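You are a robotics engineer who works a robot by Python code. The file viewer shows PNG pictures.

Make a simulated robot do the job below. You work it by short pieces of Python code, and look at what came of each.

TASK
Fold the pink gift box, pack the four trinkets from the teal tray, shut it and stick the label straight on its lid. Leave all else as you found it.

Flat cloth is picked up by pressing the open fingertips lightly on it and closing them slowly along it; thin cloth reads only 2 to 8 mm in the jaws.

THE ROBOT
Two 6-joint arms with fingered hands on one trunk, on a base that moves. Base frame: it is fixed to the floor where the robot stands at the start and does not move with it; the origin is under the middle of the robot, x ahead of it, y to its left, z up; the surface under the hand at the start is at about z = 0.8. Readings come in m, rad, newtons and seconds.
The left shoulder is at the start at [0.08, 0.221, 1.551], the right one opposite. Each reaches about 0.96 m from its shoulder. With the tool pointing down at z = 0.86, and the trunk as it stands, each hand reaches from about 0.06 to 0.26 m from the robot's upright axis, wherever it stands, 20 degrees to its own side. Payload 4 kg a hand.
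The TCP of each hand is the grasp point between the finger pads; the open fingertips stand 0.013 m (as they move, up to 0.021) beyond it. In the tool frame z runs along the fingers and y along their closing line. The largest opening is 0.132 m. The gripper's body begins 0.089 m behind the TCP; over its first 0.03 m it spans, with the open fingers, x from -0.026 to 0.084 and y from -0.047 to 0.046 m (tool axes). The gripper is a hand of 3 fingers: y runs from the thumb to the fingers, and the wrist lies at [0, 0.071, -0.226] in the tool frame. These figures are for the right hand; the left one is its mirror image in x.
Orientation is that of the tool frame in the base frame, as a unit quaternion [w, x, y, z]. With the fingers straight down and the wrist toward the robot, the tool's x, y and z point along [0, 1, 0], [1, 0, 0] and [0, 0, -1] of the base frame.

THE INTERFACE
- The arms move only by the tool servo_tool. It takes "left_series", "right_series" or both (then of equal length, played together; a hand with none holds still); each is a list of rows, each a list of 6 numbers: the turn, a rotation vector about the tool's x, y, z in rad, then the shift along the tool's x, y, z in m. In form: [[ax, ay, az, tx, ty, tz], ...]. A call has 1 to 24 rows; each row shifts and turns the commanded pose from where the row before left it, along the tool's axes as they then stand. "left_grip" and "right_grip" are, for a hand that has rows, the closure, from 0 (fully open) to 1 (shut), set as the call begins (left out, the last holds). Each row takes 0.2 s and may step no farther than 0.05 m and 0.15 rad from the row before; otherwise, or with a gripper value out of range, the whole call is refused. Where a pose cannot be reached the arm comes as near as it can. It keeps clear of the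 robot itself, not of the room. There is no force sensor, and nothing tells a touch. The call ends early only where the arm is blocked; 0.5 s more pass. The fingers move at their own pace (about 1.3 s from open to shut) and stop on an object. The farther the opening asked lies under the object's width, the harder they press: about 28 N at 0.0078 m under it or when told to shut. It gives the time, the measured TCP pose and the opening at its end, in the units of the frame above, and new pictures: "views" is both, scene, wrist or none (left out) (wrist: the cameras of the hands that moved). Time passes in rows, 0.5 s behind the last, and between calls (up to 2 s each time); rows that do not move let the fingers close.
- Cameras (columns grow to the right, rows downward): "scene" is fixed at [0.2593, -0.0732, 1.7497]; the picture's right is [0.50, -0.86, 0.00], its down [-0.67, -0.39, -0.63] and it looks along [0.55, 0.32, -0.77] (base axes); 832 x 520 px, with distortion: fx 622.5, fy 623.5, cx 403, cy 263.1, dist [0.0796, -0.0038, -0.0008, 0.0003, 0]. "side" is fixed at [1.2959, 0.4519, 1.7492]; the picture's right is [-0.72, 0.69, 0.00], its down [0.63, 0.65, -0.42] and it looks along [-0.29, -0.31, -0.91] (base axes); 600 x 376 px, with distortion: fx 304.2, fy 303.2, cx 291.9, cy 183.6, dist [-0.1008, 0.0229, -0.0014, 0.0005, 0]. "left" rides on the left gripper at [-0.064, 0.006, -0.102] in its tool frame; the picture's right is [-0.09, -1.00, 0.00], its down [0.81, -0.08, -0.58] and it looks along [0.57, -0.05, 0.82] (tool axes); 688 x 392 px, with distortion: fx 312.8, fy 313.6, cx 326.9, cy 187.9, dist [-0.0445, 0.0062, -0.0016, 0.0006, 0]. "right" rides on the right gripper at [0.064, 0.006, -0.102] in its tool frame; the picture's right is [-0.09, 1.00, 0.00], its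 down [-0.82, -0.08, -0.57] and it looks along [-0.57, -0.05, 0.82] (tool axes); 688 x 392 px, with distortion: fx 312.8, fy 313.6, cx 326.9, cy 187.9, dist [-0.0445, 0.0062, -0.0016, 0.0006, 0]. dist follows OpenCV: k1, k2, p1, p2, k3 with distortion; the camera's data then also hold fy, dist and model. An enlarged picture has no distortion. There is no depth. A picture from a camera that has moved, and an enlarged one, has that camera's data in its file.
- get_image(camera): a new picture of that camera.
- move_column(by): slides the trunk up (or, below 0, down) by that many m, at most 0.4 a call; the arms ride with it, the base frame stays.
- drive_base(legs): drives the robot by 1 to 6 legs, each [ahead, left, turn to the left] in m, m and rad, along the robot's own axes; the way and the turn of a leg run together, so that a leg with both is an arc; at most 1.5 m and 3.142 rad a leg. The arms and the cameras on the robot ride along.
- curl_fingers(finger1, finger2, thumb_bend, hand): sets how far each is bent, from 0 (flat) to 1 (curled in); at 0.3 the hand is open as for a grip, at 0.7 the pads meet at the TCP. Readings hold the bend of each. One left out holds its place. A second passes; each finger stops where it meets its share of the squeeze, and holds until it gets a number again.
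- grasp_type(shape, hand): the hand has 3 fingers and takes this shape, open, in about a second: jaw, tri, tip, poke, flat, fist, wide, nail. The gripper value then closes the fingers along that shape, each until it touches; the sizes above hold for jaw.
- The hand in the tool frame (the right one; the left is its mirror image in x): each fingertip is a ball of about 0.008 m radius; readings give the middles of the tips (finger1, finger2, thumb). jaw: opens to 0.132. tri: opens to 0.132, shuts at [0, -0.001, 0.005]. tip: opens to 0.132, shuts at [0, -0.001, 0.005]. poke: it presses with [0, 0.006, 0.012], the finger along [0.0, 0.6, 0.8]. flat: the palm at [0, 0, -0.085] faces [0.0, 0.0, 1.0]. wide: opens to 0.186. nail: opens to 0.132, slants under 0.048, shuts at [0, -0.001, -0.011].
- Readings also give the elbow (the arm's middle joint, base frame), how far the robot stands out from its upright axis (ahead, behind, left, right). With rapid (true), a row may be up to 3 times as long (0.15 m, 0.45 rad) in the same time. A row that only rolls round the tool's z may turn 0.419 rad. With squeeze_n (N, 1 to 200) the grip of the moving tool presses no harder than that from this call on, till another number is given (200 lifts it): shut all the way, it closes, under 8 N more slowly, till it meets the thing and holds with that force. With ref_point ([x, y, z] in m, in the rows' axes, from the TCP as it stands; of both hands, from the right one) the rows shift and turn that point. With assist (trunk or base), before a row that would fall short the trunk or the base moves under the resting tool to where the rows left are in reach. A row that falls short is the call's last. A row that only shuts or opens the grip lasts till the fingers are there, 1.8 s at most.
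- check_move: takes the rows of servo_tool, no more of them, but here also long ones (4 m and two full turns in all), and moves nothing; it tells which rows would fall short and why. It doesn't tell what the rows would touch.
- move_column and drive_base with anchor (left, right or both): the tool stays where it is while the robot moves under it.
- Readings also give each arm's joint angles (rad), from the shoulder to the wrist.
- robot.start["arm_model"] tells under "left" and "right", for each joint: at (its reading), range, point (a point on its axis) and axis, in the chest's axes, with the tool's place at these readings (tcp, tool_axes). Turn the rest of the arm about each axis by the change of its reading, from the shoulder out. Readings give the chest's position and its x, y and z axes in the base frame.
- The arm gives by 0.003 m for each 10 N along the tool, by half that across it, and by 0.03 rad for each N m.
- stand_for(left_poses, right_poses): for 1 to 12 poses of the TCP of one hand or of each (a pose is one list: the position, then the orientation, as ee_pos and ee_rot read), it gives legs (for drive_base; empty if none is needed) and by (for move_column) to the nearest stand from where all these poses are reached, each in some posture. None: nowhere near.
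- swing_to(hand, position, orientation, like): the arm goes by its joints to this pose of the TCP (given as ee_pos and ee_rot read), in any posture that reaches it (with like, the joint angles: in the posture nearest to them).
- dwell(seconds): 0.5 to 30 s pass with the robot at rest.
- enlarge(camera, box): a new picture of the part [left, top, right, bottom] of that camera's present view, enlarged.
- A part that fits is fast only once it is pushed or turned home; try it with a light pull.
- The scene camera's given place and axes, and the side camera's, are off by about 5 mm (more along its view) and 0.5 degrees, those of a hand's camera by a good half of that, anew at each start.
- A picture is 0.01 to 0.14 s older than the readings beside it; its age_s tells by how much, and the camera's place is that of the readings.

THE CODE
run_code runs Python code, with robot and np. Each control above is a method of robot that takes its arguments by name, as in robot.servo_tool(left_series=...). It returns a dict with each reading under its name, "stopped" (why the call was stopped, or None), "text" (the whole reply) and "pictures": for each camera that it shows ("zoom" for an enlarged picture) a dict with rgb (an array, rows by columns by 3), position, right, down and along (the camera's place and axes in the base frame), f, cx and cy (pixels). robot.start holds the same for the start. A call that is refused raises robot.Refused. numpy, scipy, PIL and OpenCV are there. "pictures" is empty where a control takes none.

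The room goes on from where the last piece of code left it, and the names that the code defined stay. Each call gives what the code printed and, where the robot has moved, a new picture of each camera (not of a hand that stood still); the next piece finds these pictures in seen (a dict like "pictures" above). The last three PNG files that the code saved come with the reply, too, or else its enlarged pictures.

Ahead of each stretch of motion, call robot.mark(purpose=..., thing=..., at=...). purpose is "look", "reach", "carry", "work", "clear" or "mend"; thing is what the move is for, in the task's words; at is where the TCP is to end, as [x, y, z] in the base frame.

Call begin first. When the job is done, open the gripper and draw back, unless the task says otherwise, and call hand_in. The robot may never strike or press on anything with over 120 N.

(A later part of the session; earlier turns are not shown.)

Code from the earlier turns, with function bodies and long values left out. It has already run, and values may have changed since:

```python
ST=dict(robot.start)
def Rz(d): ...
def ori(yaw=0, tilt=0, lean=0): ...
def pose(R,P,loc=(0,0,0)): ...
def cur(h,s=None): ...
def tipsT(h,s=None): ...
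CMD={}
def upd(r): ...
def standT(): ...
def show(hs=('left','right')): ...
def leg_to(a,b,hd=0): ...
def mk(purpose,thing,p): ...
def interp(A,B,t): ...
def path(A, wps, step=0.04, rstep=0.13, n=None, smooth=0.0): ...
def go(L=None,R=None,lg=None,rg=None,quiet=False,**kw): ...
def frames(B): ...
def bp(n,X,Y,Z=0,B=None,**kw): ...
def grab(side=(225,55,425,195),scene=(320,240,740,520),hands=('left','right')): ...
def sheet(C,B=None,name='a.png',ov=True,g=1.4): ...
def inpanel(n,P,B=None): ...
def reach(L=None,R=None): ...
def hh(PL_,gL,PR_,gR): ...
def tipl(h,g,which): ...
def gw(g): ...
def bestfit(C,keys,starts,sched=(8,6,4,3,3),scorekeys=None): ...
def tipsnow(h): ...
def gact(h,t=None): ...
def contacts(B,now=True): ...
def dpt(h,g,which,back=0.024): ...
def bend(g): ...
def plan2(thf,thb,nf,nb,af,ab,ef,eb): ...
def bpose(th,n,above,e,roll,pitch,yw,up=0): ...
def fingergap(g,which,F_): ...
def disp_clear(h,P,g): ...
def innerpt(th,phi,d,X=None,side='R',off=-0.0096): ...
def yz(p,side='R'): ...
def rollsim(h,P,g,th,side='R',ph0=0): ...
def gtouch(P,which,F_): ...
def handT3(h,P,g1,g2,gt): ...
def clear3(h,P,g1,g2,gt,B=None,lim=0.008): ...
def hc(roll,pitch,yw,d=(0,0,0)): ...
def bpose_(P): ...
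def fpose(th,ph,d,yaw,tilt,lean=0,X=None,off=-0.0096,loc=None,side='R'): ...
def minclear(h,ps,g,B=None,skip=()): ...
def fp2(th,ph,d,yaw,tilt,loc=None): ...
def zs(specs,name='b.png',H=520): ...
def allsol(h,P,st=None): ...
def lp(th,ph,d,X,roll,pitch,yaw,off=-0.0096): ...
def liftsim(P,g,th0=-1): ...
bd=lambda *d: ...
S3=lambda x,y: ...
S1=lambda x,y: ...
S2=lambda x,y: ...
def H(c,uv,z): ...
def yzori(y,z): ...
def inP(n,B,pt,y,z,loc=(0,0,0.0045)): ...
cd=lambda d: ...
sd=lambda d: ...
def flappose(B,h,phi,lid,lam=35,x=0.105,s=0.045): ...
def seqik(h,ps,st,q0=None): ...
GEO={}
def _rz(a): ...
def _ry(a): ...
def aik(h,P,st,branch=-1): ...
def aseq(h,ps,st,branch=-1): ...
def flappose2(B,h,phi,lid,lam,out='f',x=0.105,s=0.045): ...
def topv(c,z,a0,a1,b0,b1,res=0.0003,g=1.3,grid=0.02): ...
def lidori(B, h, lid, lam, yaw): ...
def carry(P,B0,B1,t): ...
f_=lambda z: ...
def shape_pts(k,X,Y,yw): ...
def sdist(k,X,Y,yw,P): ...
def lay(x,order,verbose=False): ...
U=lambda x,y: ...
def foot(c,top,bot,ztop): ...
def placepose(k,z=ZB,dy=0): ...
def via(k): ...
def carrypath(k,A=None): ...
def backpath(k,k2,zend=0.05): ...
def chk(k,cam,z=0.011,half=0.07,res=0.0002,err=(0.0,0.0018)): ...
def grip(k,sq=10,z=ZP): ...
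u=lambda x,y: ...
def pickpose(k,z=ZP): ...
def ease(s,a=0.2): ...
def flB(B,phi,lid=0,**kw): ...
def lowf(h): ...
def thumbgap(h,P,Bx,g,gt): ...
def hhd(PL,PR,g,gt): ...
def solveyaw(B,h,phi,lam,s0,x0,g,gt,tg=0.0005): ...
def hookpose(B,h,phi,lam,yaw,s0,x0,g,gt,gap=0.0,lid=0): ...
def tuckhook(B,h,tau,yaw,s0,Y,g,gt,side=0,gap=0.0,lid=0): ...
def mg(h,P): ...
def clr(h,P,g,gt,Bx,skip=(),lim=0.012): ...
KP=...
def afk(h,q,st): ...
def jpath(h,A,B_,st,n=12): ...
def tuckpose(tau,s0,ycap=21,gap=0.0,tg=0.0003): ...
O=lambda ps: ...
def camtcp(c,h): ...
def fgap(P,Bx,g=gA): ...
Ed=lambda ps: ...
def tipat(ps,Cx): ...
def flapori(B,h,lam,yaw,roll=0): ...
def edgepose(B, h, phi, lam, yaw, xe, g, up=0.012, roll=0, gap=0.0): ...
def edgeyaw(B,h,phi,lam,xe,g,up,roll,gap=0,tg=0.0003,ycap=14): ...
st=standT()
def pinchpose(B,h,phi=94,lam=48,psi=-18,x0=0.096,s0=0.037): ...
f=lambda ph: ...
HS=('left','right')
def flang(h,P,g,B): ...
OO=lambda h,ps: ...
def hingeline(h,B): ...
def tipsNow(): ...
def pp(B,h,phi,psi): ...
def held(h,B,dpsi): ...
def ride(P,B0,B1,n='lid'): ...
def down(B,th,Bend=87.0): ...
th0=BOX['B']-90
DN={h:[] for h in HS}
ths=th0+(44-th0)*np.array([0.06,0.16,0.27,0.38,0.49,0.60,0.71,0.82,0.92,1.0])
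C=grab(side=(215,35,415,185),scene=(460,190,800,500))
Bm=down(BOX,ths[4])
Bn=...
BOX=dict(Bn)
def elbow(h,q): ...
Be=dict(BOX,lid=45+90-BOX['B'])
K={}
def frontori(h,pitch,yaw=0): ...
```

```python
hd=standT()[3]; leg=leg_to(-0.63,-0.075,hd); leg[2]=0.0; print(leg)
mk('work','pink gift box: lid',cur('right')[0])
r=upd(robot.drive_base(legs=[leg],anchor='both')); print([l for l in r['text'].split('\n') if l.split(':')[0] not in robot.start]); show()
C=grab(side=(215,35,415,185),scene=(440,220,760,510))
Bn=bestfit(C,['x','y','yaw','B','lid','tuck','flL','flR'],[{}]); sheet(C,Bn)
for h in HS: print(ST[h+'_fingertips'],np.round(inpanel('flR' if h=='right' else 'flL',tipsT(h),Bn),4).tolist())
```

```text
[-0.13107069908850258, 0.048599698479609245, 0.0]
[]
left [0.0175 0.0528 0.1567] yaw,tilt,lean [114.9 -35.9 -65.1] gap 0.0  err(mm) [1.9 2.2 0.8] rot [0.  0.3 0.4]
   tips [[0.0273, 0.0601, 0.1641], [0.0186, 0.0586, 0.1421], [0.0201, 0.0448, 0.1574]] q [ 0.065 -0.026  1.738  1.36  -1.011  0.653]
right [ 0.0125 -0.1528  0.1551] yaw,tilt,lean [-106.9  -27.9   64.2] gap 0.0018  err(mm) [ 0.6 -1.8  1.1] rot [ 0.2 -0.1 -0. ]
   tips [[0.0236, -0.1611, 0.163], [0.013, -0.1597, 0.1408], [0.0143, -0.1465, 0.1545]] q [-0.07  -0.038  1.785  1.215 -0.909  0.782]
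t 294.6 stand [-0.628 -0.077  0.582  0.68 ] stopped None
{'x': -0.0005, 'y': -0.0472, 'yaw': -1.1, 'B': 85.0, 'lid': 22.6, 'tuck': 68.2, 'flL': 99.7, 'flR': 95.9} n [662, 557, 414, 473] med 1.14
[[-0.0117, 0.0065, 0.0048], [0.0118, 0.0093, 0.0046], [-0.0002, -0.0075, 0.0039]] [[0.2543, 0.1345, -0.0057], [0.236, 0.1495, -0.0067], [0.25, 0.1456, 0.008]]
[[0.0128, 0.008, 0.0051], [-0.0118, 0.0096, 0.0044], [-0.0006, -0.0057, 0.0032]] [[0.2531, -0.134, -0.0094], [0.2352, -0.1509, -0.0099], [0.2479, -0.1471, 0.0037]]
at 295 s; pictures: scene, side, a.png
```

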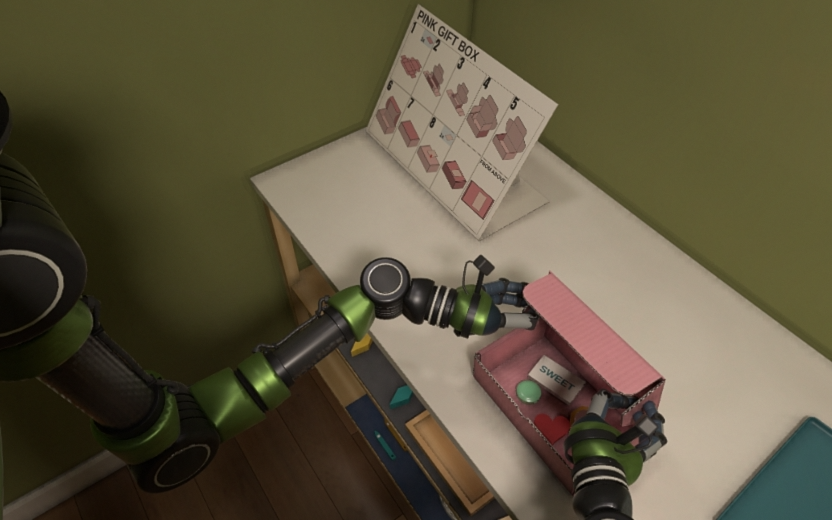

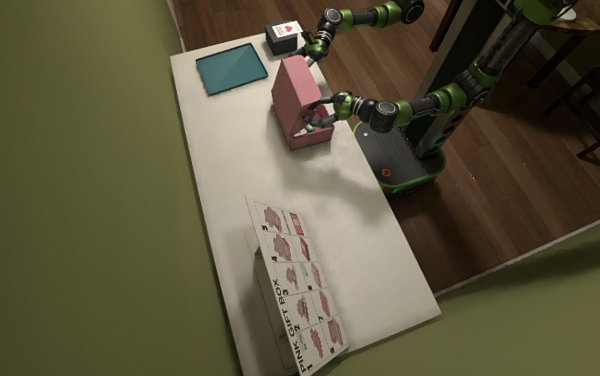

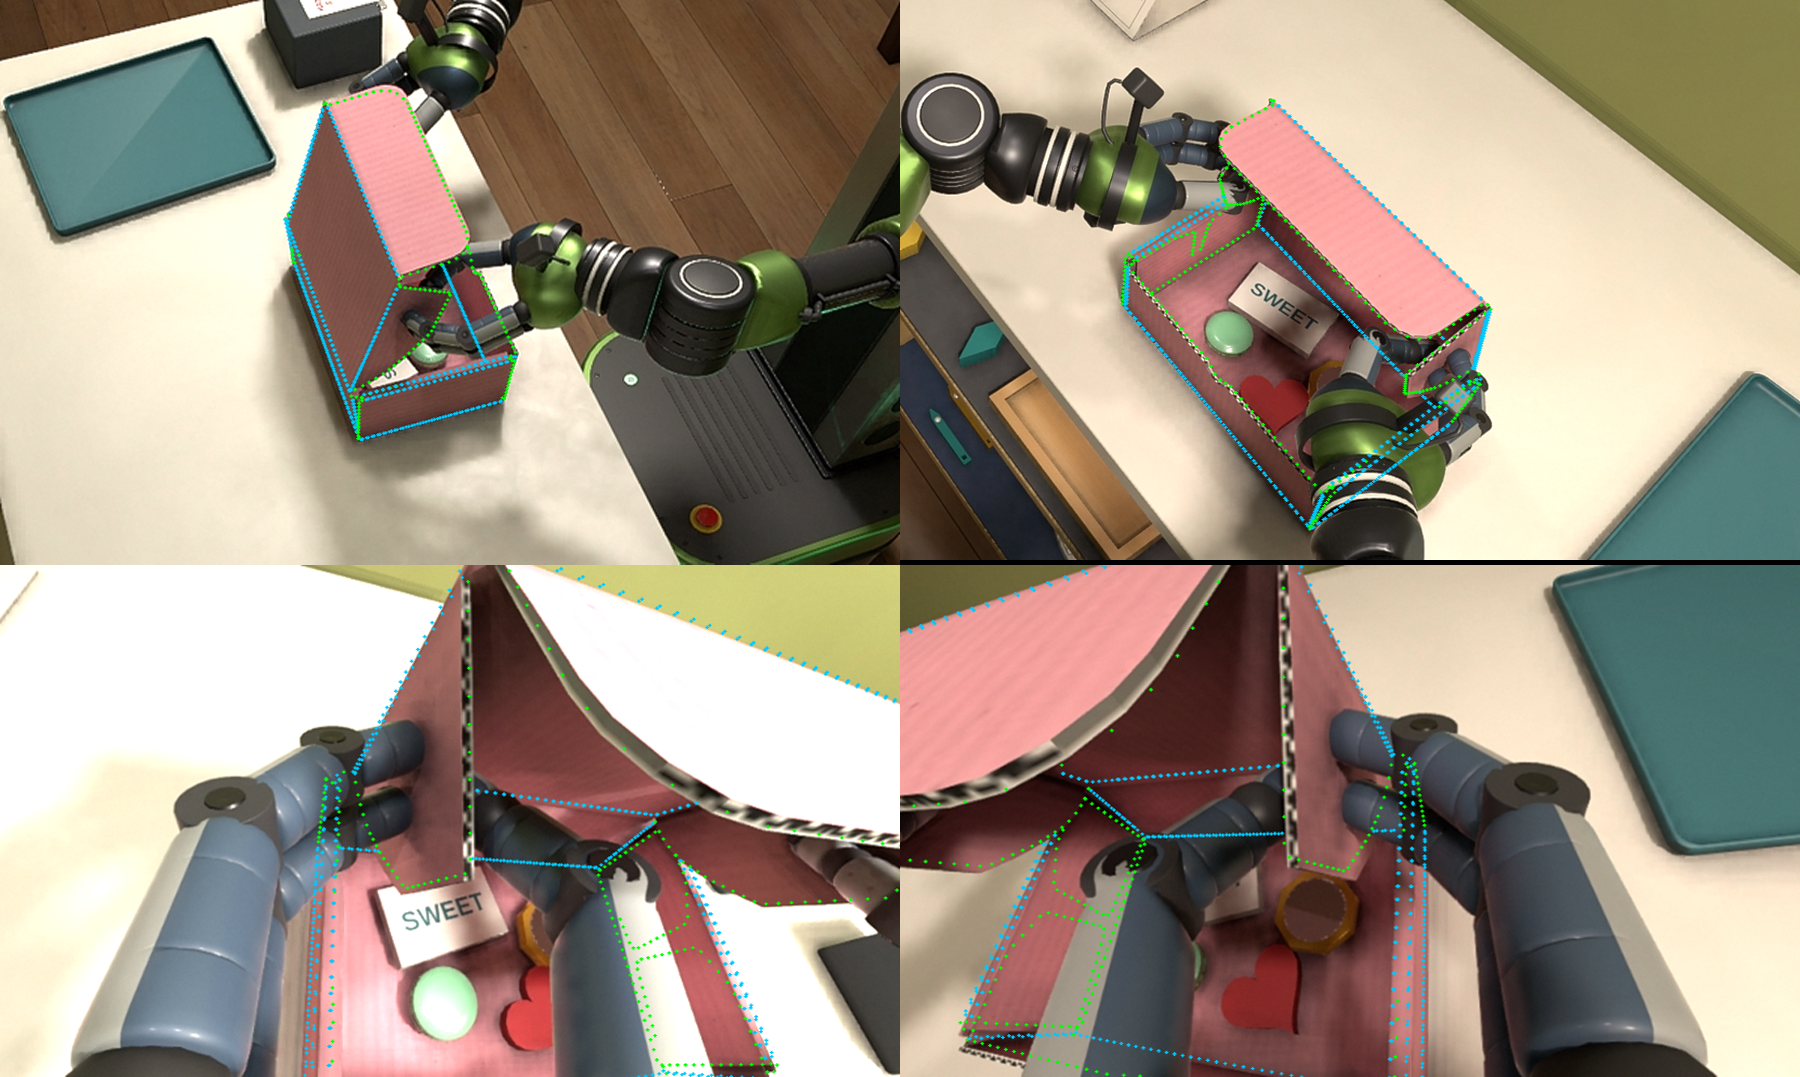

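```python
BOX=dict(Bn); st=standT(); th0=BOX['B']+BOX['lid']-90
ths=th0+(46.5-th0)*np.array([0.16,0.38,0.60,0.82,1.0])
DN={h:[ride(CMD[h],BOX,dict(BOX,lid=th+90-BOX['B'])) for th in ths] for h in HS}
Be=dict(BOX,lid=46.5+90-BOX['B'])
for h in HS: print(clr(h,ride(cur(h),BOX,Be),1,1,Be,lim=0.02))
rr=reach(DN['left'],DN['right']); print(rr); assert rr.startswith('every')
mk('work','pink gift box: lid',DN['right'][-1][0])
go(DN['left'],DN['right'])
C=grab(side=(235,45,395,175),scene=(440,240,720,510))
Bn=bestfit(C,['x','y','yaw','B','lid','tuck','flL','flR'],[dict(lid=Be['lid'])]); sheet(C,Bn)
for h in HS: print(ST[h+'_fingertips'],np.round(inpanel('flR' if h=='right' else 'flL',tipsT(h),Bn),4).tolist())
```

```text
{'F': 'f2prox 17.8', 'lid': 'f1tip 18.3', 'eFL': 'f2mid 17.4', 'flL': 'f2tip -4.3', 'oL': 'f2mid 9.9', 'sL': 'f2mid 10.5', 'iL': 'f2mid 12.3'}
{'lid': 'f1tip 19.6', 'flR': 'f2tip -1.4', 'oR': 'f2dist 12.3', 'sR': 'f2dist 12.8', 'iR': 'f2dist 14.1'}
every row is in reach
NOTE ["left joints allow a turn about the tool's z of: [4.363, -1.047]", "right joints allow a turn about the tool's z of: [1.047, -4.538]"]
left [-0.0116  0.0537  0.1121] yaw,tilt,lean [-149.6 -134.1  -77.8] gap 0.0  err(mm) [ 3.5  2.4 -0.5] rot [0.  0.1 0.5]
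   tips [[-0.0058, 0.0629, 0.1233], [-0.0033, 0.0597, 0.0996], [-0.0097, 0.0456, 0.114]] q [ 0.073 -0.04   1.316  1.972 -1.124 -0.428]
right [-0.0172 -0.1515  0.1096] yaw,tilt,lean [ 149.7 -132.5   82.2] gap 0.0014  err(mm) [ 0.8 -1.  -1.4] rot [ 0.2  0.1 -0.5]
   tips [[-0.0106, -0.1599, 0.1216], [-0.0089, -0.1597, 0.0971], [-0.0153, -0.1452, 0.1099]] q [-0.086 -0.089  1.41   1.962 -0.899 -0.422]
t 296.5 stand [-0.628 -0.077  0.582  0.68 ] stopped None
{'x': 0.0035, 'y': -0.0491, 'yaw': -1.2, 'B': 85.2, 'lid': 52.6, 'tuck': 62.7, 'flL': 97.5, 'flR': 96.9} n [606, 598, 455, 436] med 0.91
[[-0.012, 0.0086, 0.0052], [0.012, 0.0097, 0.0048], [-0.0002, -0.0075, 0.0039]] [[0.2542, 0.1338, -0.0086], [0.2364, 0.15, -0.0076], [0.2506, 0.1453, 0.0074]]
[[0.0124, 0.0084, 0.0058], [-0.012, 0.011, 0.0052], [-0.0006, -0.0057, 0.0032]] [[0.2532, -0.1354, -0.0077], [0.2356, -0.1524, -0.0095], [0.2491, -0.1491, 0.0053]]
at 296 s; pictures: scene, right, left, side, a.png
```

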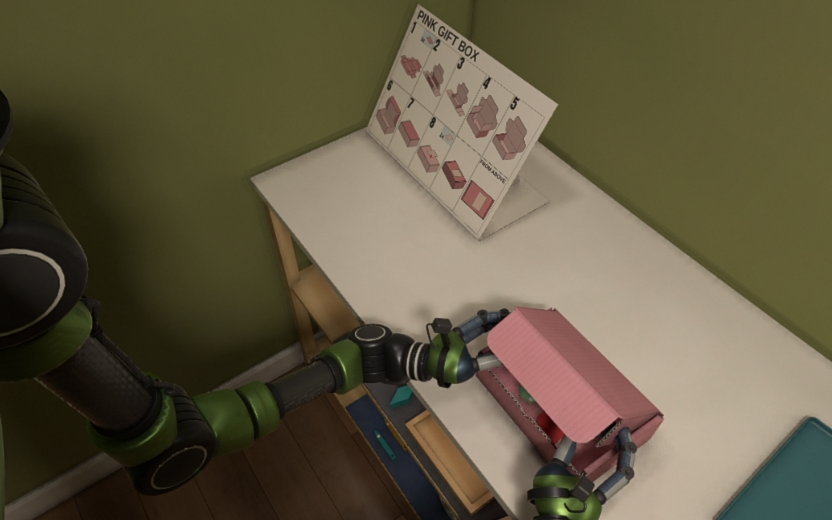

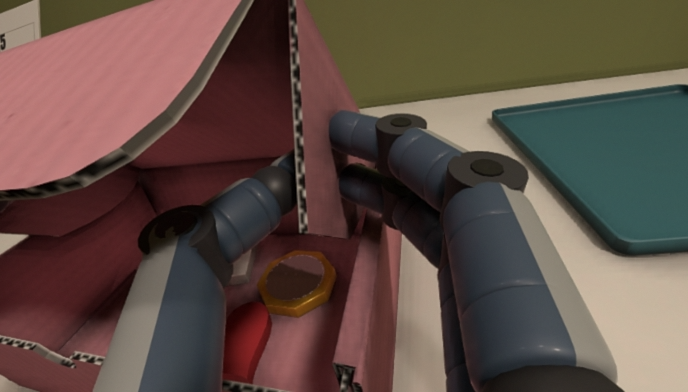

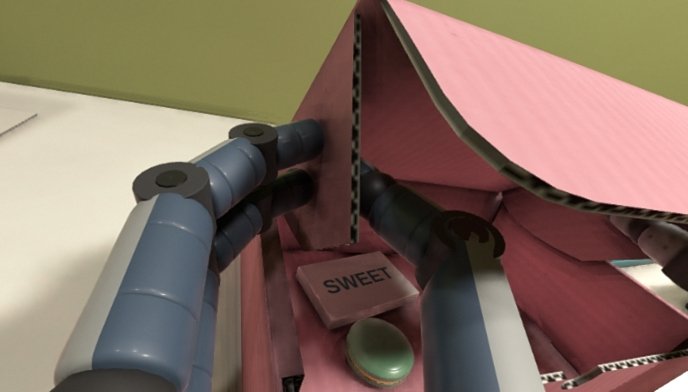

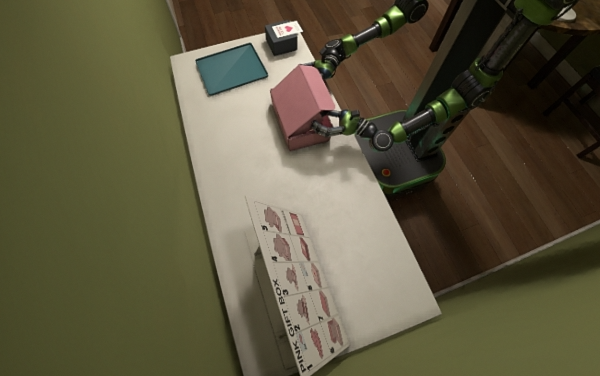

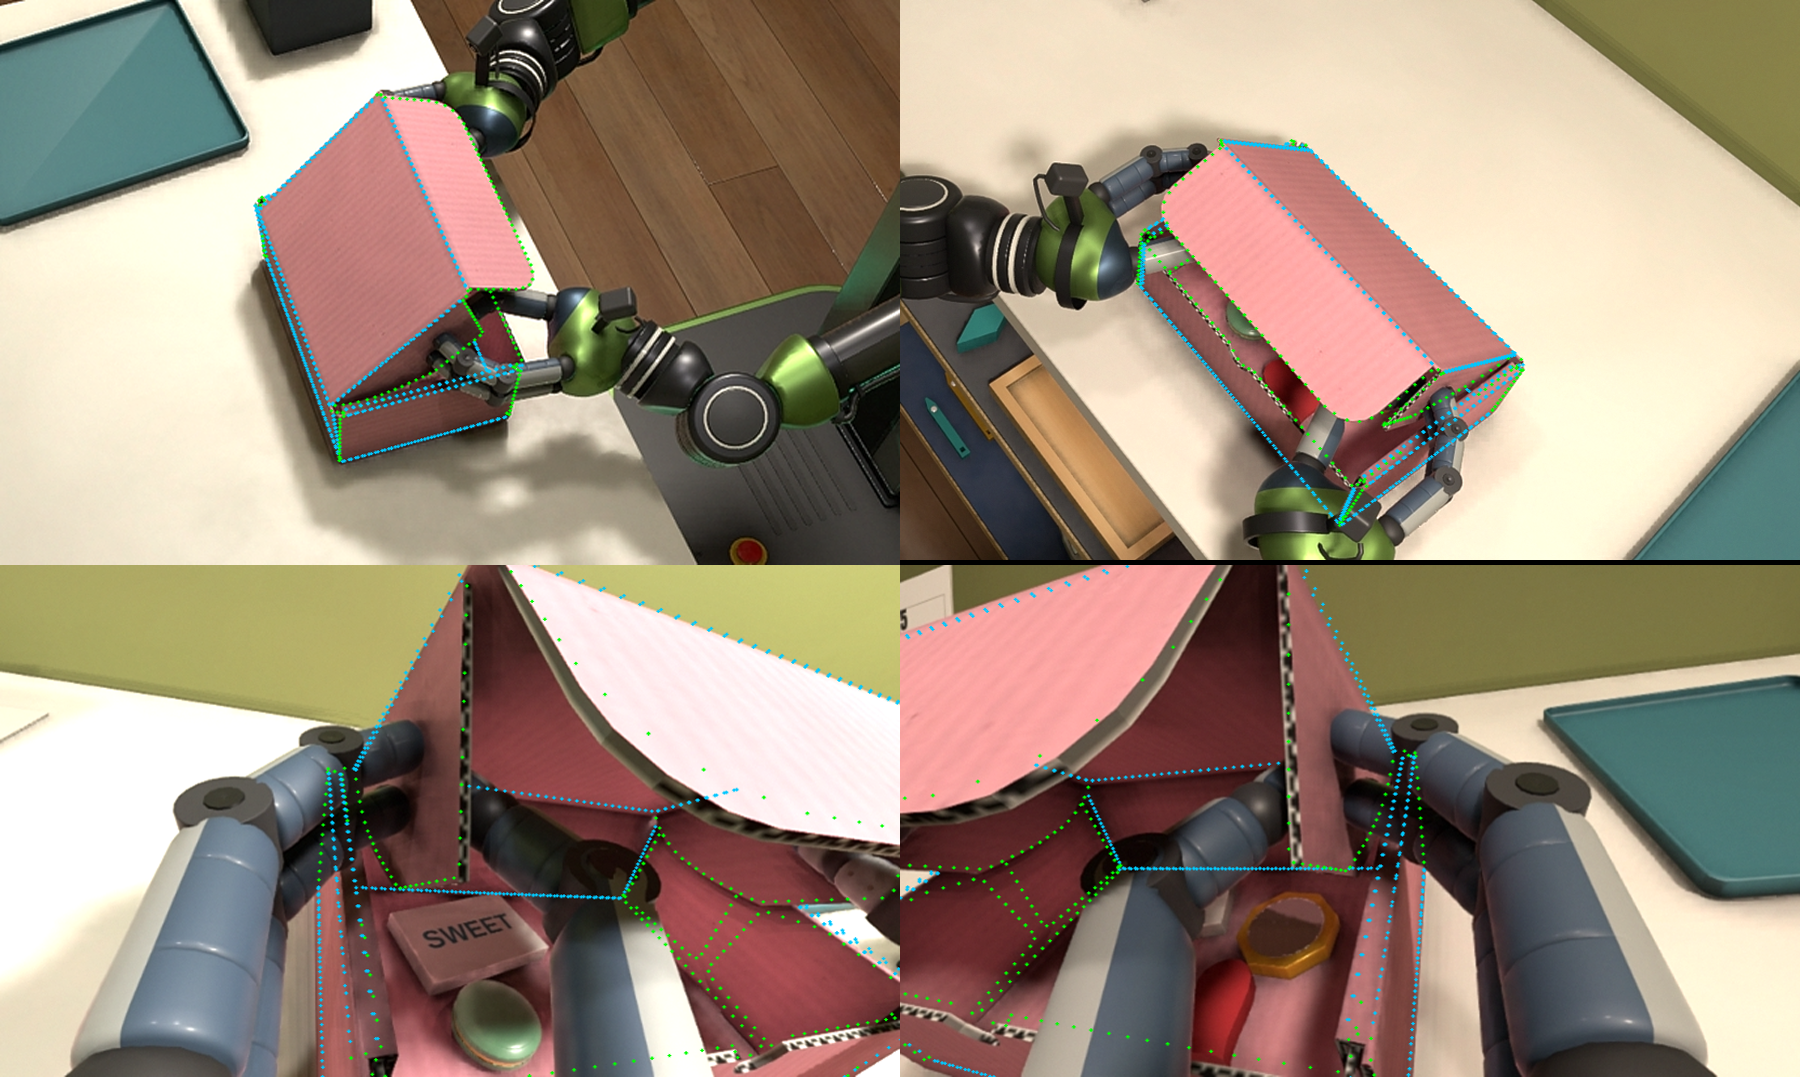

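```python
BOX=dict(Bn,tuck=67); Bn=bestfit(C,['x','y','yaw','B','F','lid','tuck','flL','flR'],[{},dict(x=-0.001,F=85,lid=51)]); BOX=dict(Bn)
gL=0.75; RL=Rz(BOX['yaw'])@frontori('left',66); f2L=tipl('left',gL,'f2')
def lidtouch(B,x=0.118,Y=0.035,gap=0.0,R=None): return pose(RL if R is None else R,bp('lid',0.1515+x,Y,-0.0022-0.008-gap,B),f2L)
P0=CMD['left']; Bq=dict(BOX,flL=87)
LT=lidtouch(BOX); L1=(P0[0]-0.052*P0[1][:,2]+[0,0.004,0.002],P0[1])
L2=(np.array([-0.072,0.112,0.135]),interp(P0,LT,0.15)[1]); L3=(np.array([-0.035,0.10,0.195]),interp(P0,LT,0.6)[1]); L4=(lidtouch(BOX,gap=0.025)[0]+[0,0.012,0],RL)
psL=path(P0,[L1,L2,L3,L4],step=0.035,rstep=0.14,smooth=0.5)+[lidtouch(BOX,gap=0.008),LT]
for k,P in enumerate(psL): print(k,np.round(P[0],3),clr('left',P,gL,gL,Bq,lim=0.012),hh(P,gL,CMD['right'],1.0))
print(aseq('left',psL,st)[0],reach(psL,None),clr('left',cur('left'),gL,gL,Bq,lim=0.012))
```

```text
{'x': 0.0038, 'y': -0.0492, 'yaw': -1.2, 'B': 85.4, 'F': 85.0, 'lid': 52.4, 'tuck': 62.8, 'flL': 97.5, 'flR': 97.0} n [606, 598, 455, 442] med 0.89
0 [-0.046  0.061  0.109] {'flL': 'f2tip 10.0', 'oL': 'f2tip 10.4', 'sL': 'f2tip 11.0'} thmid/thprox 129
1 [-0.066  0.079  0.115] {} thmid/thprox 149
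2 [-0.07   0.104  0.131] {} thmid/thprox 175
3 [-0.065  0.11   0.146] {} thmid/thprox 183
4 [-0.057  0.107  0.159] {} thmid/thprox 183
5 [-0.049  0.104  0.173] {} thmid/thprox 184
6 [-0.041  0.102  0.186] {} thmid/thprox 188
7 [-0.03   0.089  0.194] {'lid': 'thtip 10.4'} thmid/thprox 181
8 [-0.015  0.061  0.193] {'lid': 'thtip 10.5', 'tuck': 'thtip 11.0'} thmid/thprox 159
9 [0.001 0.031 0.192] {'lid': 'f2tip 6.2', 'tuck': 'f2dist 9.3', 'flL': 'f2tip 7.2'} thmid/thmid 140
10 [0.016 0.002 0.19 ] {} thmid/thmid 121
11 [ 0.031 -0.027  0.189] {} thdist/thdist 107
12 [ 0.02  -0.039  0.176] {'lid': 'f2tip 8.6'} thdist/thdist 87
13 [ 0.014 -0.039  0.17 ] {'lid': 'f2tip 0.6'} thdist/thdist 81
0.45322802402947193 every row is in reach {'flL': 'f2tip 4.3', 'oL': 'f2dist 11.1', 'sL': 'f2dist 11.7'}
at 296 s; pictures: scene, side
```

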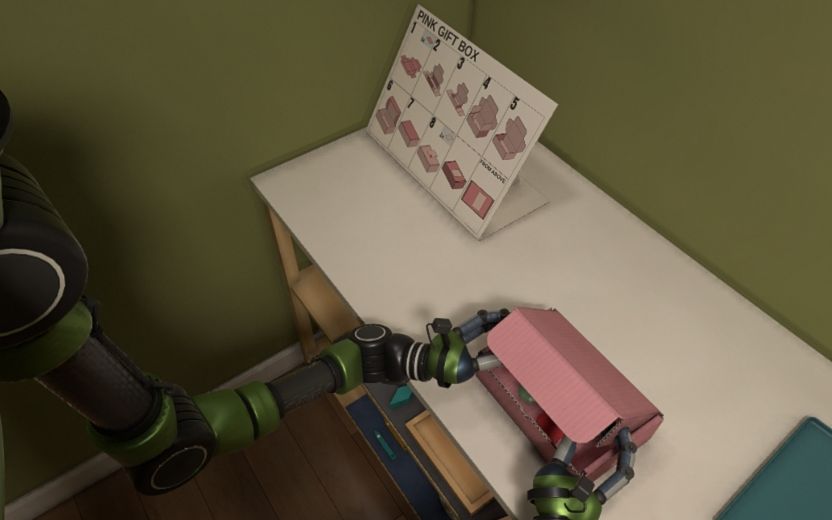

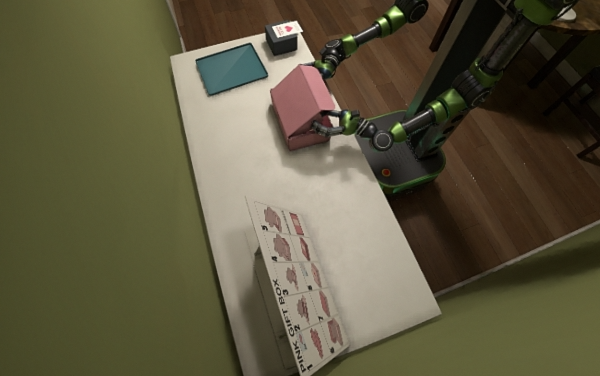

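```python
L3=(np.array([-0.032,0.10,0.208]),interp(P0,LT,0.6)[1]); L4=(lidtouch(BOX,gap=0.03)[0]+[-0.008,0.018,0.008],RL)
psL=path(P0,[L1,L2,L3,L4],step=0.036,rstep=0.14,smooth=0.5)+[lidtouch(BOX,gap=0.014),lidtouch(BOX,gap=0.002)]
print(minclear('left',psL[1:-1],gL,Bq),reach(psL,None))
mk('reach','pink gift box: top of the lid',psL[-1][0])
go([P0]+psL,None,lg=gw(gL))
C=grab(side=(235,45,395,175),scene=(440,240,720,510))
Bn=bestfit(C,['x','y','yaw','B','F','lid','tuck','flL','flR'],[dict(flL=88,tuck=67),dict(flL=88,tuck=67,lid=48)]); sheet(C,Bn)
print(clr('left',cur('left'),gL,gL,Bn),ST['left_fingertips'])
```

```text
{'tuck': (15.1, 'thdist', 2), 'lid': (13.5, 'f2tip', 7), 'flL': (15.7, 'f2tip', 7)} every row is in reach
NOTE ["left joints allow a turn about the tool's z of: [0.698, -1.047]"]
left [ 0.0169 -0.0384  0.1709] yaw,tilt,lean [ 88.8   0.4 -23.8] gap 0.0337  err(mm) [ 1.3  0.5 -0.8] rot [0.4 0.1 0.1]
   tips [[0.0305, -0.0139, 0.1711], [0.009, -0.014, 0.1613], [0.0178, -0.0632, 0.1682]] q [-0.237  0.367  1.71   0.593 -1.527  1.775]
t 300.8 stand [-0.625 -0.078  0.581  0.68 ] stopped None
{'x': 0.0033, 'y': -0.0441, 'yaw': -0.7, 'B': 86.4, 'F': 85.2, 'lid': 51.0, 'tuck': 63.5, 'flL': 87.5, 'flR': 92.3} n [588, 547, 261, 435] med 0.69
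{'lid': 'f2tip 3.5'} [[-0.012, 0.0247, 0.0053], [0.0116, 0.0242, 0.0055], [-0.0002, -0.0248, 0.0029]]
at 301 s; pictures: scene, left, side, a.png
```

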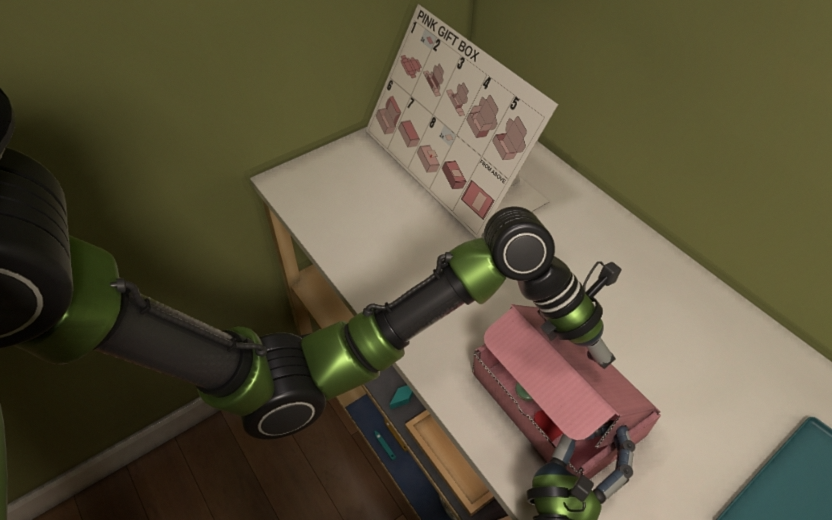

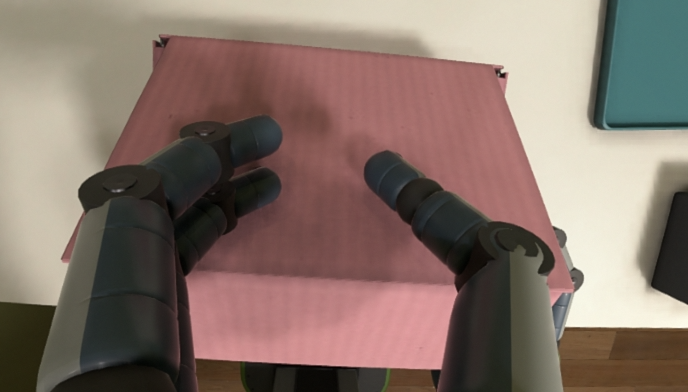

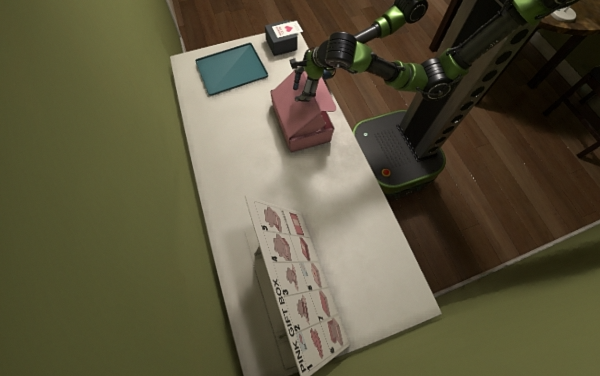

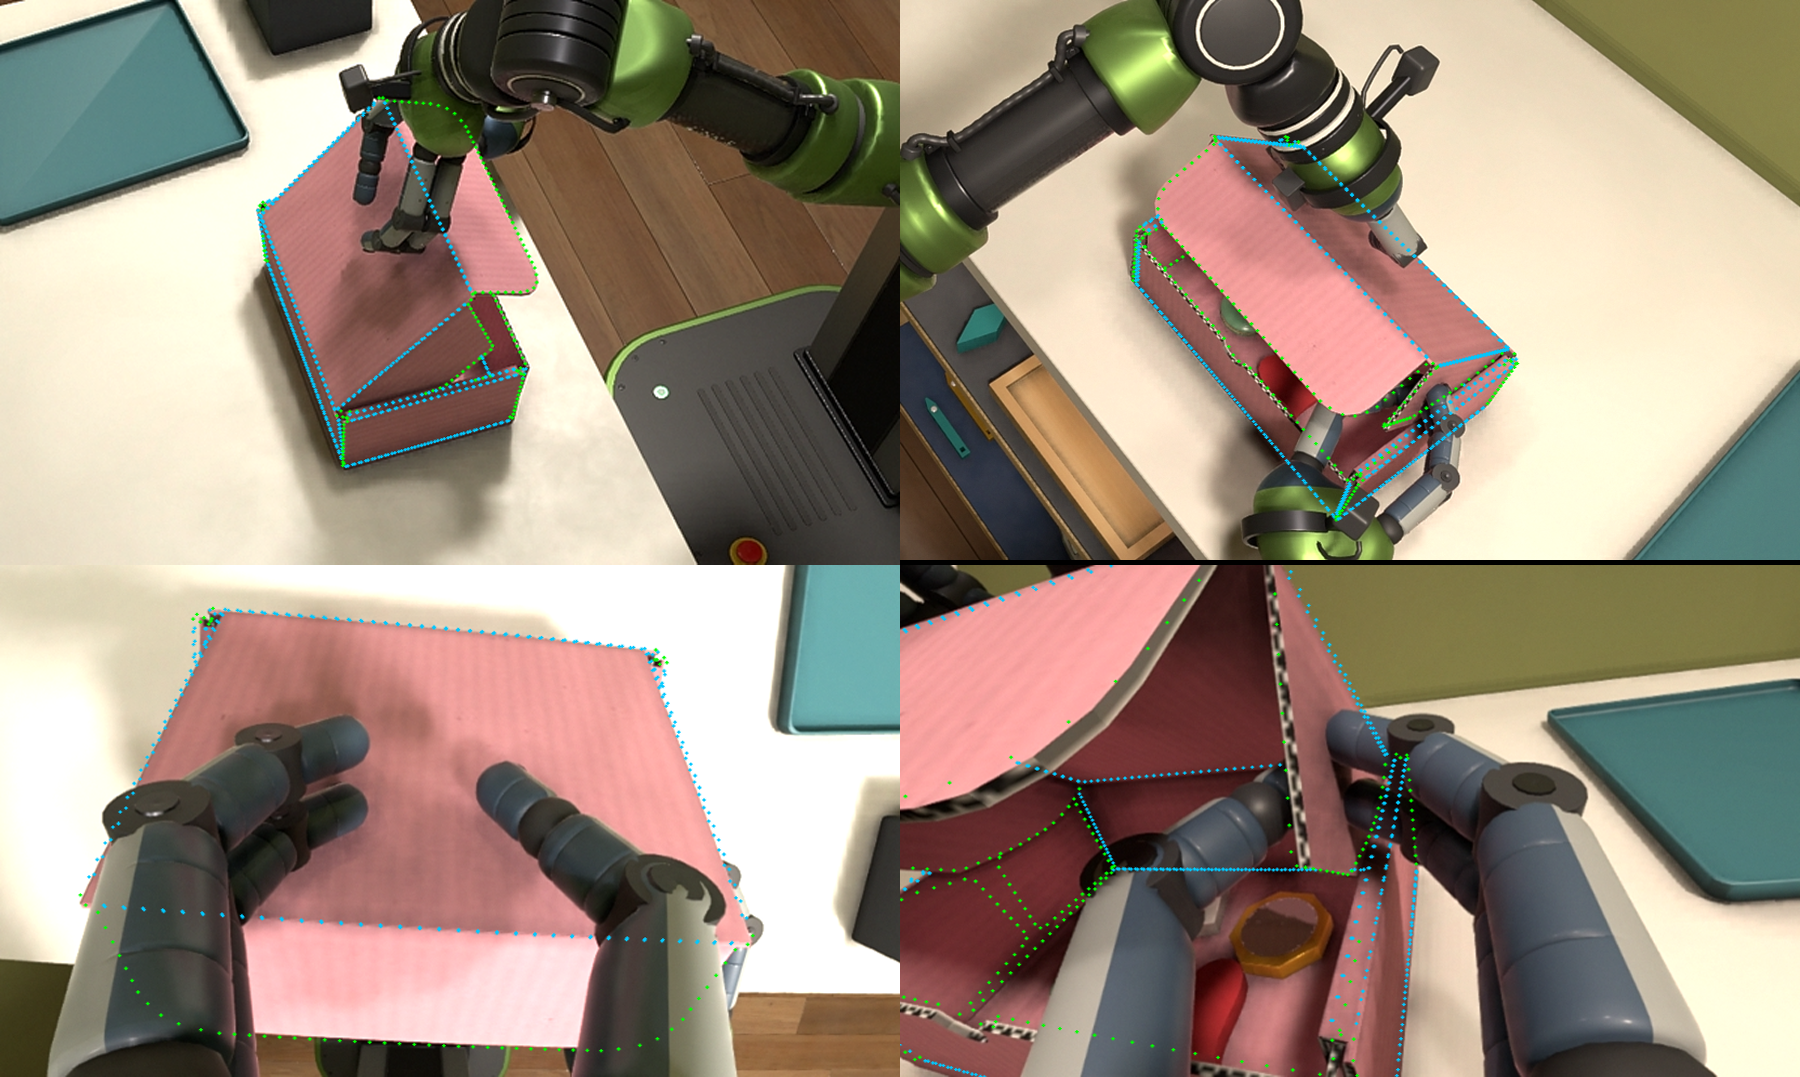

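```python
BOX=dict(Bn,tuck=65); RR=Rz(BOX['yaw']+4)@frontori('right',12); thR=tipl('right',0.0,'th'); YR=-0.03
def tucktouch(B,d=0.05,gap=0.0): return pose(RR,bp('tuck',0.3015+d,YR,-0.0022-0.008-gap,B),thR)
P0=CMD['right']; Bq=dict(BOX,flR=88); TT=tucktouch(BOX,gap=0.004)
R1=(P0[0]-0.05*P0[1][:,2]+[0,-0.002,0.002],P0[1])
R2=(np.array([-0.112,-0.158,0.128]),interp(P0,TT,0.4)[1]); R3=(np.array([-0.112,-0.153,0.170]),interp(P0,TT,0.8)[1]); R4=(TT[0]+[-0.012,0,0.012],RR)
a1=path(P0,[R1],step=0.03); a2=path(R1,[R2,R3,R4],step=0.03,rstep=0.14,smooth=0.4)+[TT]
for k,P in enumerate(a1+a2): print(k,np.round(P[0],3),clr('right',P,0.75,0.75,Bq,lim=0.014),clr('right',P,0.0,0.0,Bq,lim=0.014),hh(CMD['left'],gL,P,0.0),np.round(aik('right',P,st)[0],2))
print(reach(None,a1+a2))
def Bat(B,th,tau): return dict(B,lid=th+90-B['B'],tuck=tau,flR=88,flL=88)
for th,tau,d in((47.5,65,0.05),(52,82,0.05),(56,95,0.049),(59,100,0.048),(64,100,0.045),(69,98,0.038),(73,96,0.03)):
    Bx=Bat(BOX,th,tau); P=tucktouch(Bx,d); PL_=lidtouch(Bx)
    print(th,tau,'tip',np.round(inpanel('base',bp('tuck',0.371,0,-0.002,Bx),Bx),4),'wall',np.round(inpanel('base',bp('F',-0.152,0,0,Bx),Bx),4),np.round(P[0],3),clr('right',P,0,0,Bx,lim=0.012),clr('left',PL_,gL,gL,Bx,lim=0.012),hh(PL_,gL,P,0),np.round(aik('right',P,st)[0][3:],2))
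```

```text
0 [-0.042 -0.157  0.11 ] {'flR': 'thtip 13.1'} {} thtip/thtip 74 [-0.07 -0.15  1.46  1.95 -0.92 -0.42]
1 [-0.067 -0.163  0.108] {} {} thdist/thtip 96 [-0.05 -0.21  1.51  1.95 -0.94 -0.43]
2 [-0.094 -0.16   0.12 ] {} {} thmid/thtip 110 [-0.1  -0.32  1.69  1.86 -0.81 -0.29]
3 [-0.111 -0.157  0.138] {} {} thmid/thtip 116 [-0.16 -0.39  1.85  1.69 -0.68 -0.08]
4 [-0.11  -0.153  0.166] {} {} thprox/thtip 100 [-0.22 -0.41  2.01  1.36 -0.58  0.3 ]
5 [-0.089 -0.148  0.182] {} {} thprox/thtip 73 [-0.25 -0.35  2.06  1.03 -0.59  0.67]
6 [-0.077 -0.148  0.17 ] {'tuck': 'thtip 3.3'} {'tuck': 'thtip 4.6'} thprox/thtip 68 [-0.24 -0.31  2.    1.08 -0.58  0.62]
every row is in reach
47.5 65 tip [-0.094  0.     0.15 ] wall [-0.082   0.      0.0746] [-0.076 -0.148  0.166] {'tuck': 'thtip 0.6'} {'lid': 'f2tip 0.6'} thmid/thtip 65 [ 1.1  -0.58  0.6 ]
52 82 tip [-0.0878  0.      0.1191] wall [-0.082   0.      0.0746] [-0.076 -0.148  0.14 ] {'tuck': 'thtip 0.6'} {'lid': 'f2tip 0.6'} thmid/thtip 68 [ 1.21 -0.55  0.47]
56 95 tip [-0.0779 -0.      0.0978] wall [-0.082   0.      0.0746] [-0.072 -0.148  0.121] {'tuck': 'thtip 0.6'} {'lid': 'f2tip 0.6'} thdist/thtip 66 [ 1.29 -0.54  0.37]
59 100 tip [-0.0734 -0.      0.0869] wall [-0.082   0.      0.0746] [-0.07  -0.148  0.111] {'tuck': 'thtip 0.6'} {'lid': 'f2tip 0.6'} thdist/thtip 64 [ 1.33 -0.53  0.32]
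64 100 tip [-0.0739 -0.      0.0734] wall [-0.082   0.      0.0746] [-0.072 -0.148  0.101] {'tuck': 'thtip 0.6'} {'lid': 'f2tip 0.6'} thtip/thtip 62 [ 1.39 -0.52  0.26]
69 98 tip [-0.0757 -0.      0.0604] wall [-0.082   0.      0.0746] [-0.073 -0.148  0.094] {'F': 'thdist 10.5', 'tuck': 'thtip 0.6'} {'lid': 'f2tip 0.6'} thdist/thtip 58 [ 1.42 -0.52  0.22]
73 96 tip [-0.0767 -0.      0.05  ] wall [-0.082   0.      0.0746] [-0.074 -0.148  0.092] {'F': 'thdist 7.8', 'tuck': 'thtip 0.6'} {'lid': 'f2tip 0.6'} thdist/thtip 53 [ 1.43 -0.52  0.2 ]
at 301 s; pictures: scene, side
```

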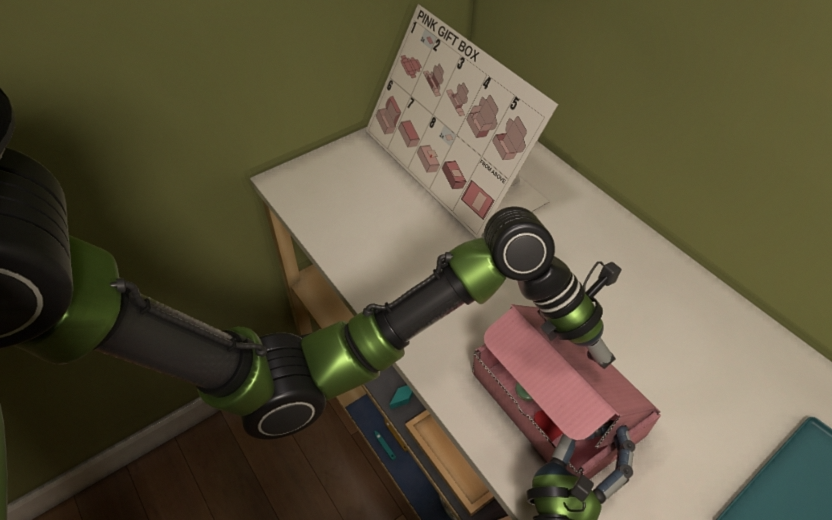

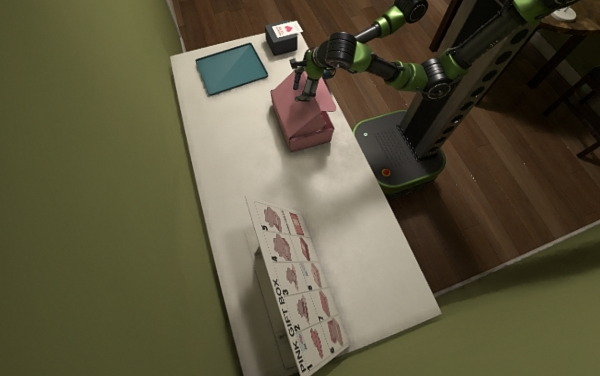

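```python
print(clr('right',cur('right'),0.4,0.4,Bq),clr('right',cur('right'),0.0,0.0,Bq))
eL=cur('left')[0]-CMD['left'][0]; nl=frames(BOX)['lid'][1][:,2]
PLh=(CMD['left'][0]+0.003*nl,CMD['left'][1])
psR=[P0]+a1+a2
mk('reach','pink gift box: tuck flap of the lid',TT[0])
go([PLh]*len(psR),psR,rg=0.0)
C=grab(side=(235,45,395,175),scene=(440,240,720,510))
Bn=bestfit(C,['x','y','yaw','B','F','lid','tuck','flL','flR'],[dict(flR=88),dict(flR=88,tuck=68,lid=47)]); sheet(C,Bn)
print(clr('left',cur('left'),gL,gL,Bn),clr('right',cur('right'),0,0,Bn))
```

```text
{} {}
NOTE ["left joints allow a turn about the tool's z of: [0.698, -1.047]", "right joints allow a turn about the tool's z of: [0.524, -4.887]"]
left [ 0.0152 -0.0385  0.1695] yaw,tilt,lean [ 88.8   0.5 -24. ] gap 0.0327  err(mm) [1.6 0.4 0.1] rot [0.4 0.  0.1]
   tips [[0.0288, -0.014, 0.1697], [0.0068, -0.0141, 0.1592], [0.0161, -0.0633, 0.1667]] q [-0.237  0.363  1.712  0.593 -1.524  1.772]
right [-0.0787 -0.1487  0.1708] yaw,tilt,lean [-88.6  -2.   77.9] gap 0.1308  err(mm) [-1.6 -0.3  0.5] rot [0.4 0.2 0.1]
   tips [[-0.0664, -0.2217, 0.1806], [-0.0712, -0.2225, 0.1568], [-0.0788, -0.0732, 0.1706]] q [-0.246 -0.326  2.016  1.086 -0.583  0.614]
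t 303.1 stand [-0.627 -0.077  0.583  0.68 ] stopped None
{'x': -0.0079, 'y': -0.0522, 'yaw': -3.8, 'B': 86.7, 'F': 84.5, 'lid': 46.0, 'tuck': 71.4, 'flL': 88.5, 'flR': 90.7} n [582, 523, 252, 481] med 0.83
{'lid': 'f2tip -1.2', 'tuck': 'f2mid 9.9'} {'tuck': 'thtip -1.9'}
at 303 s; pictures: scene, right, side, a.png
```

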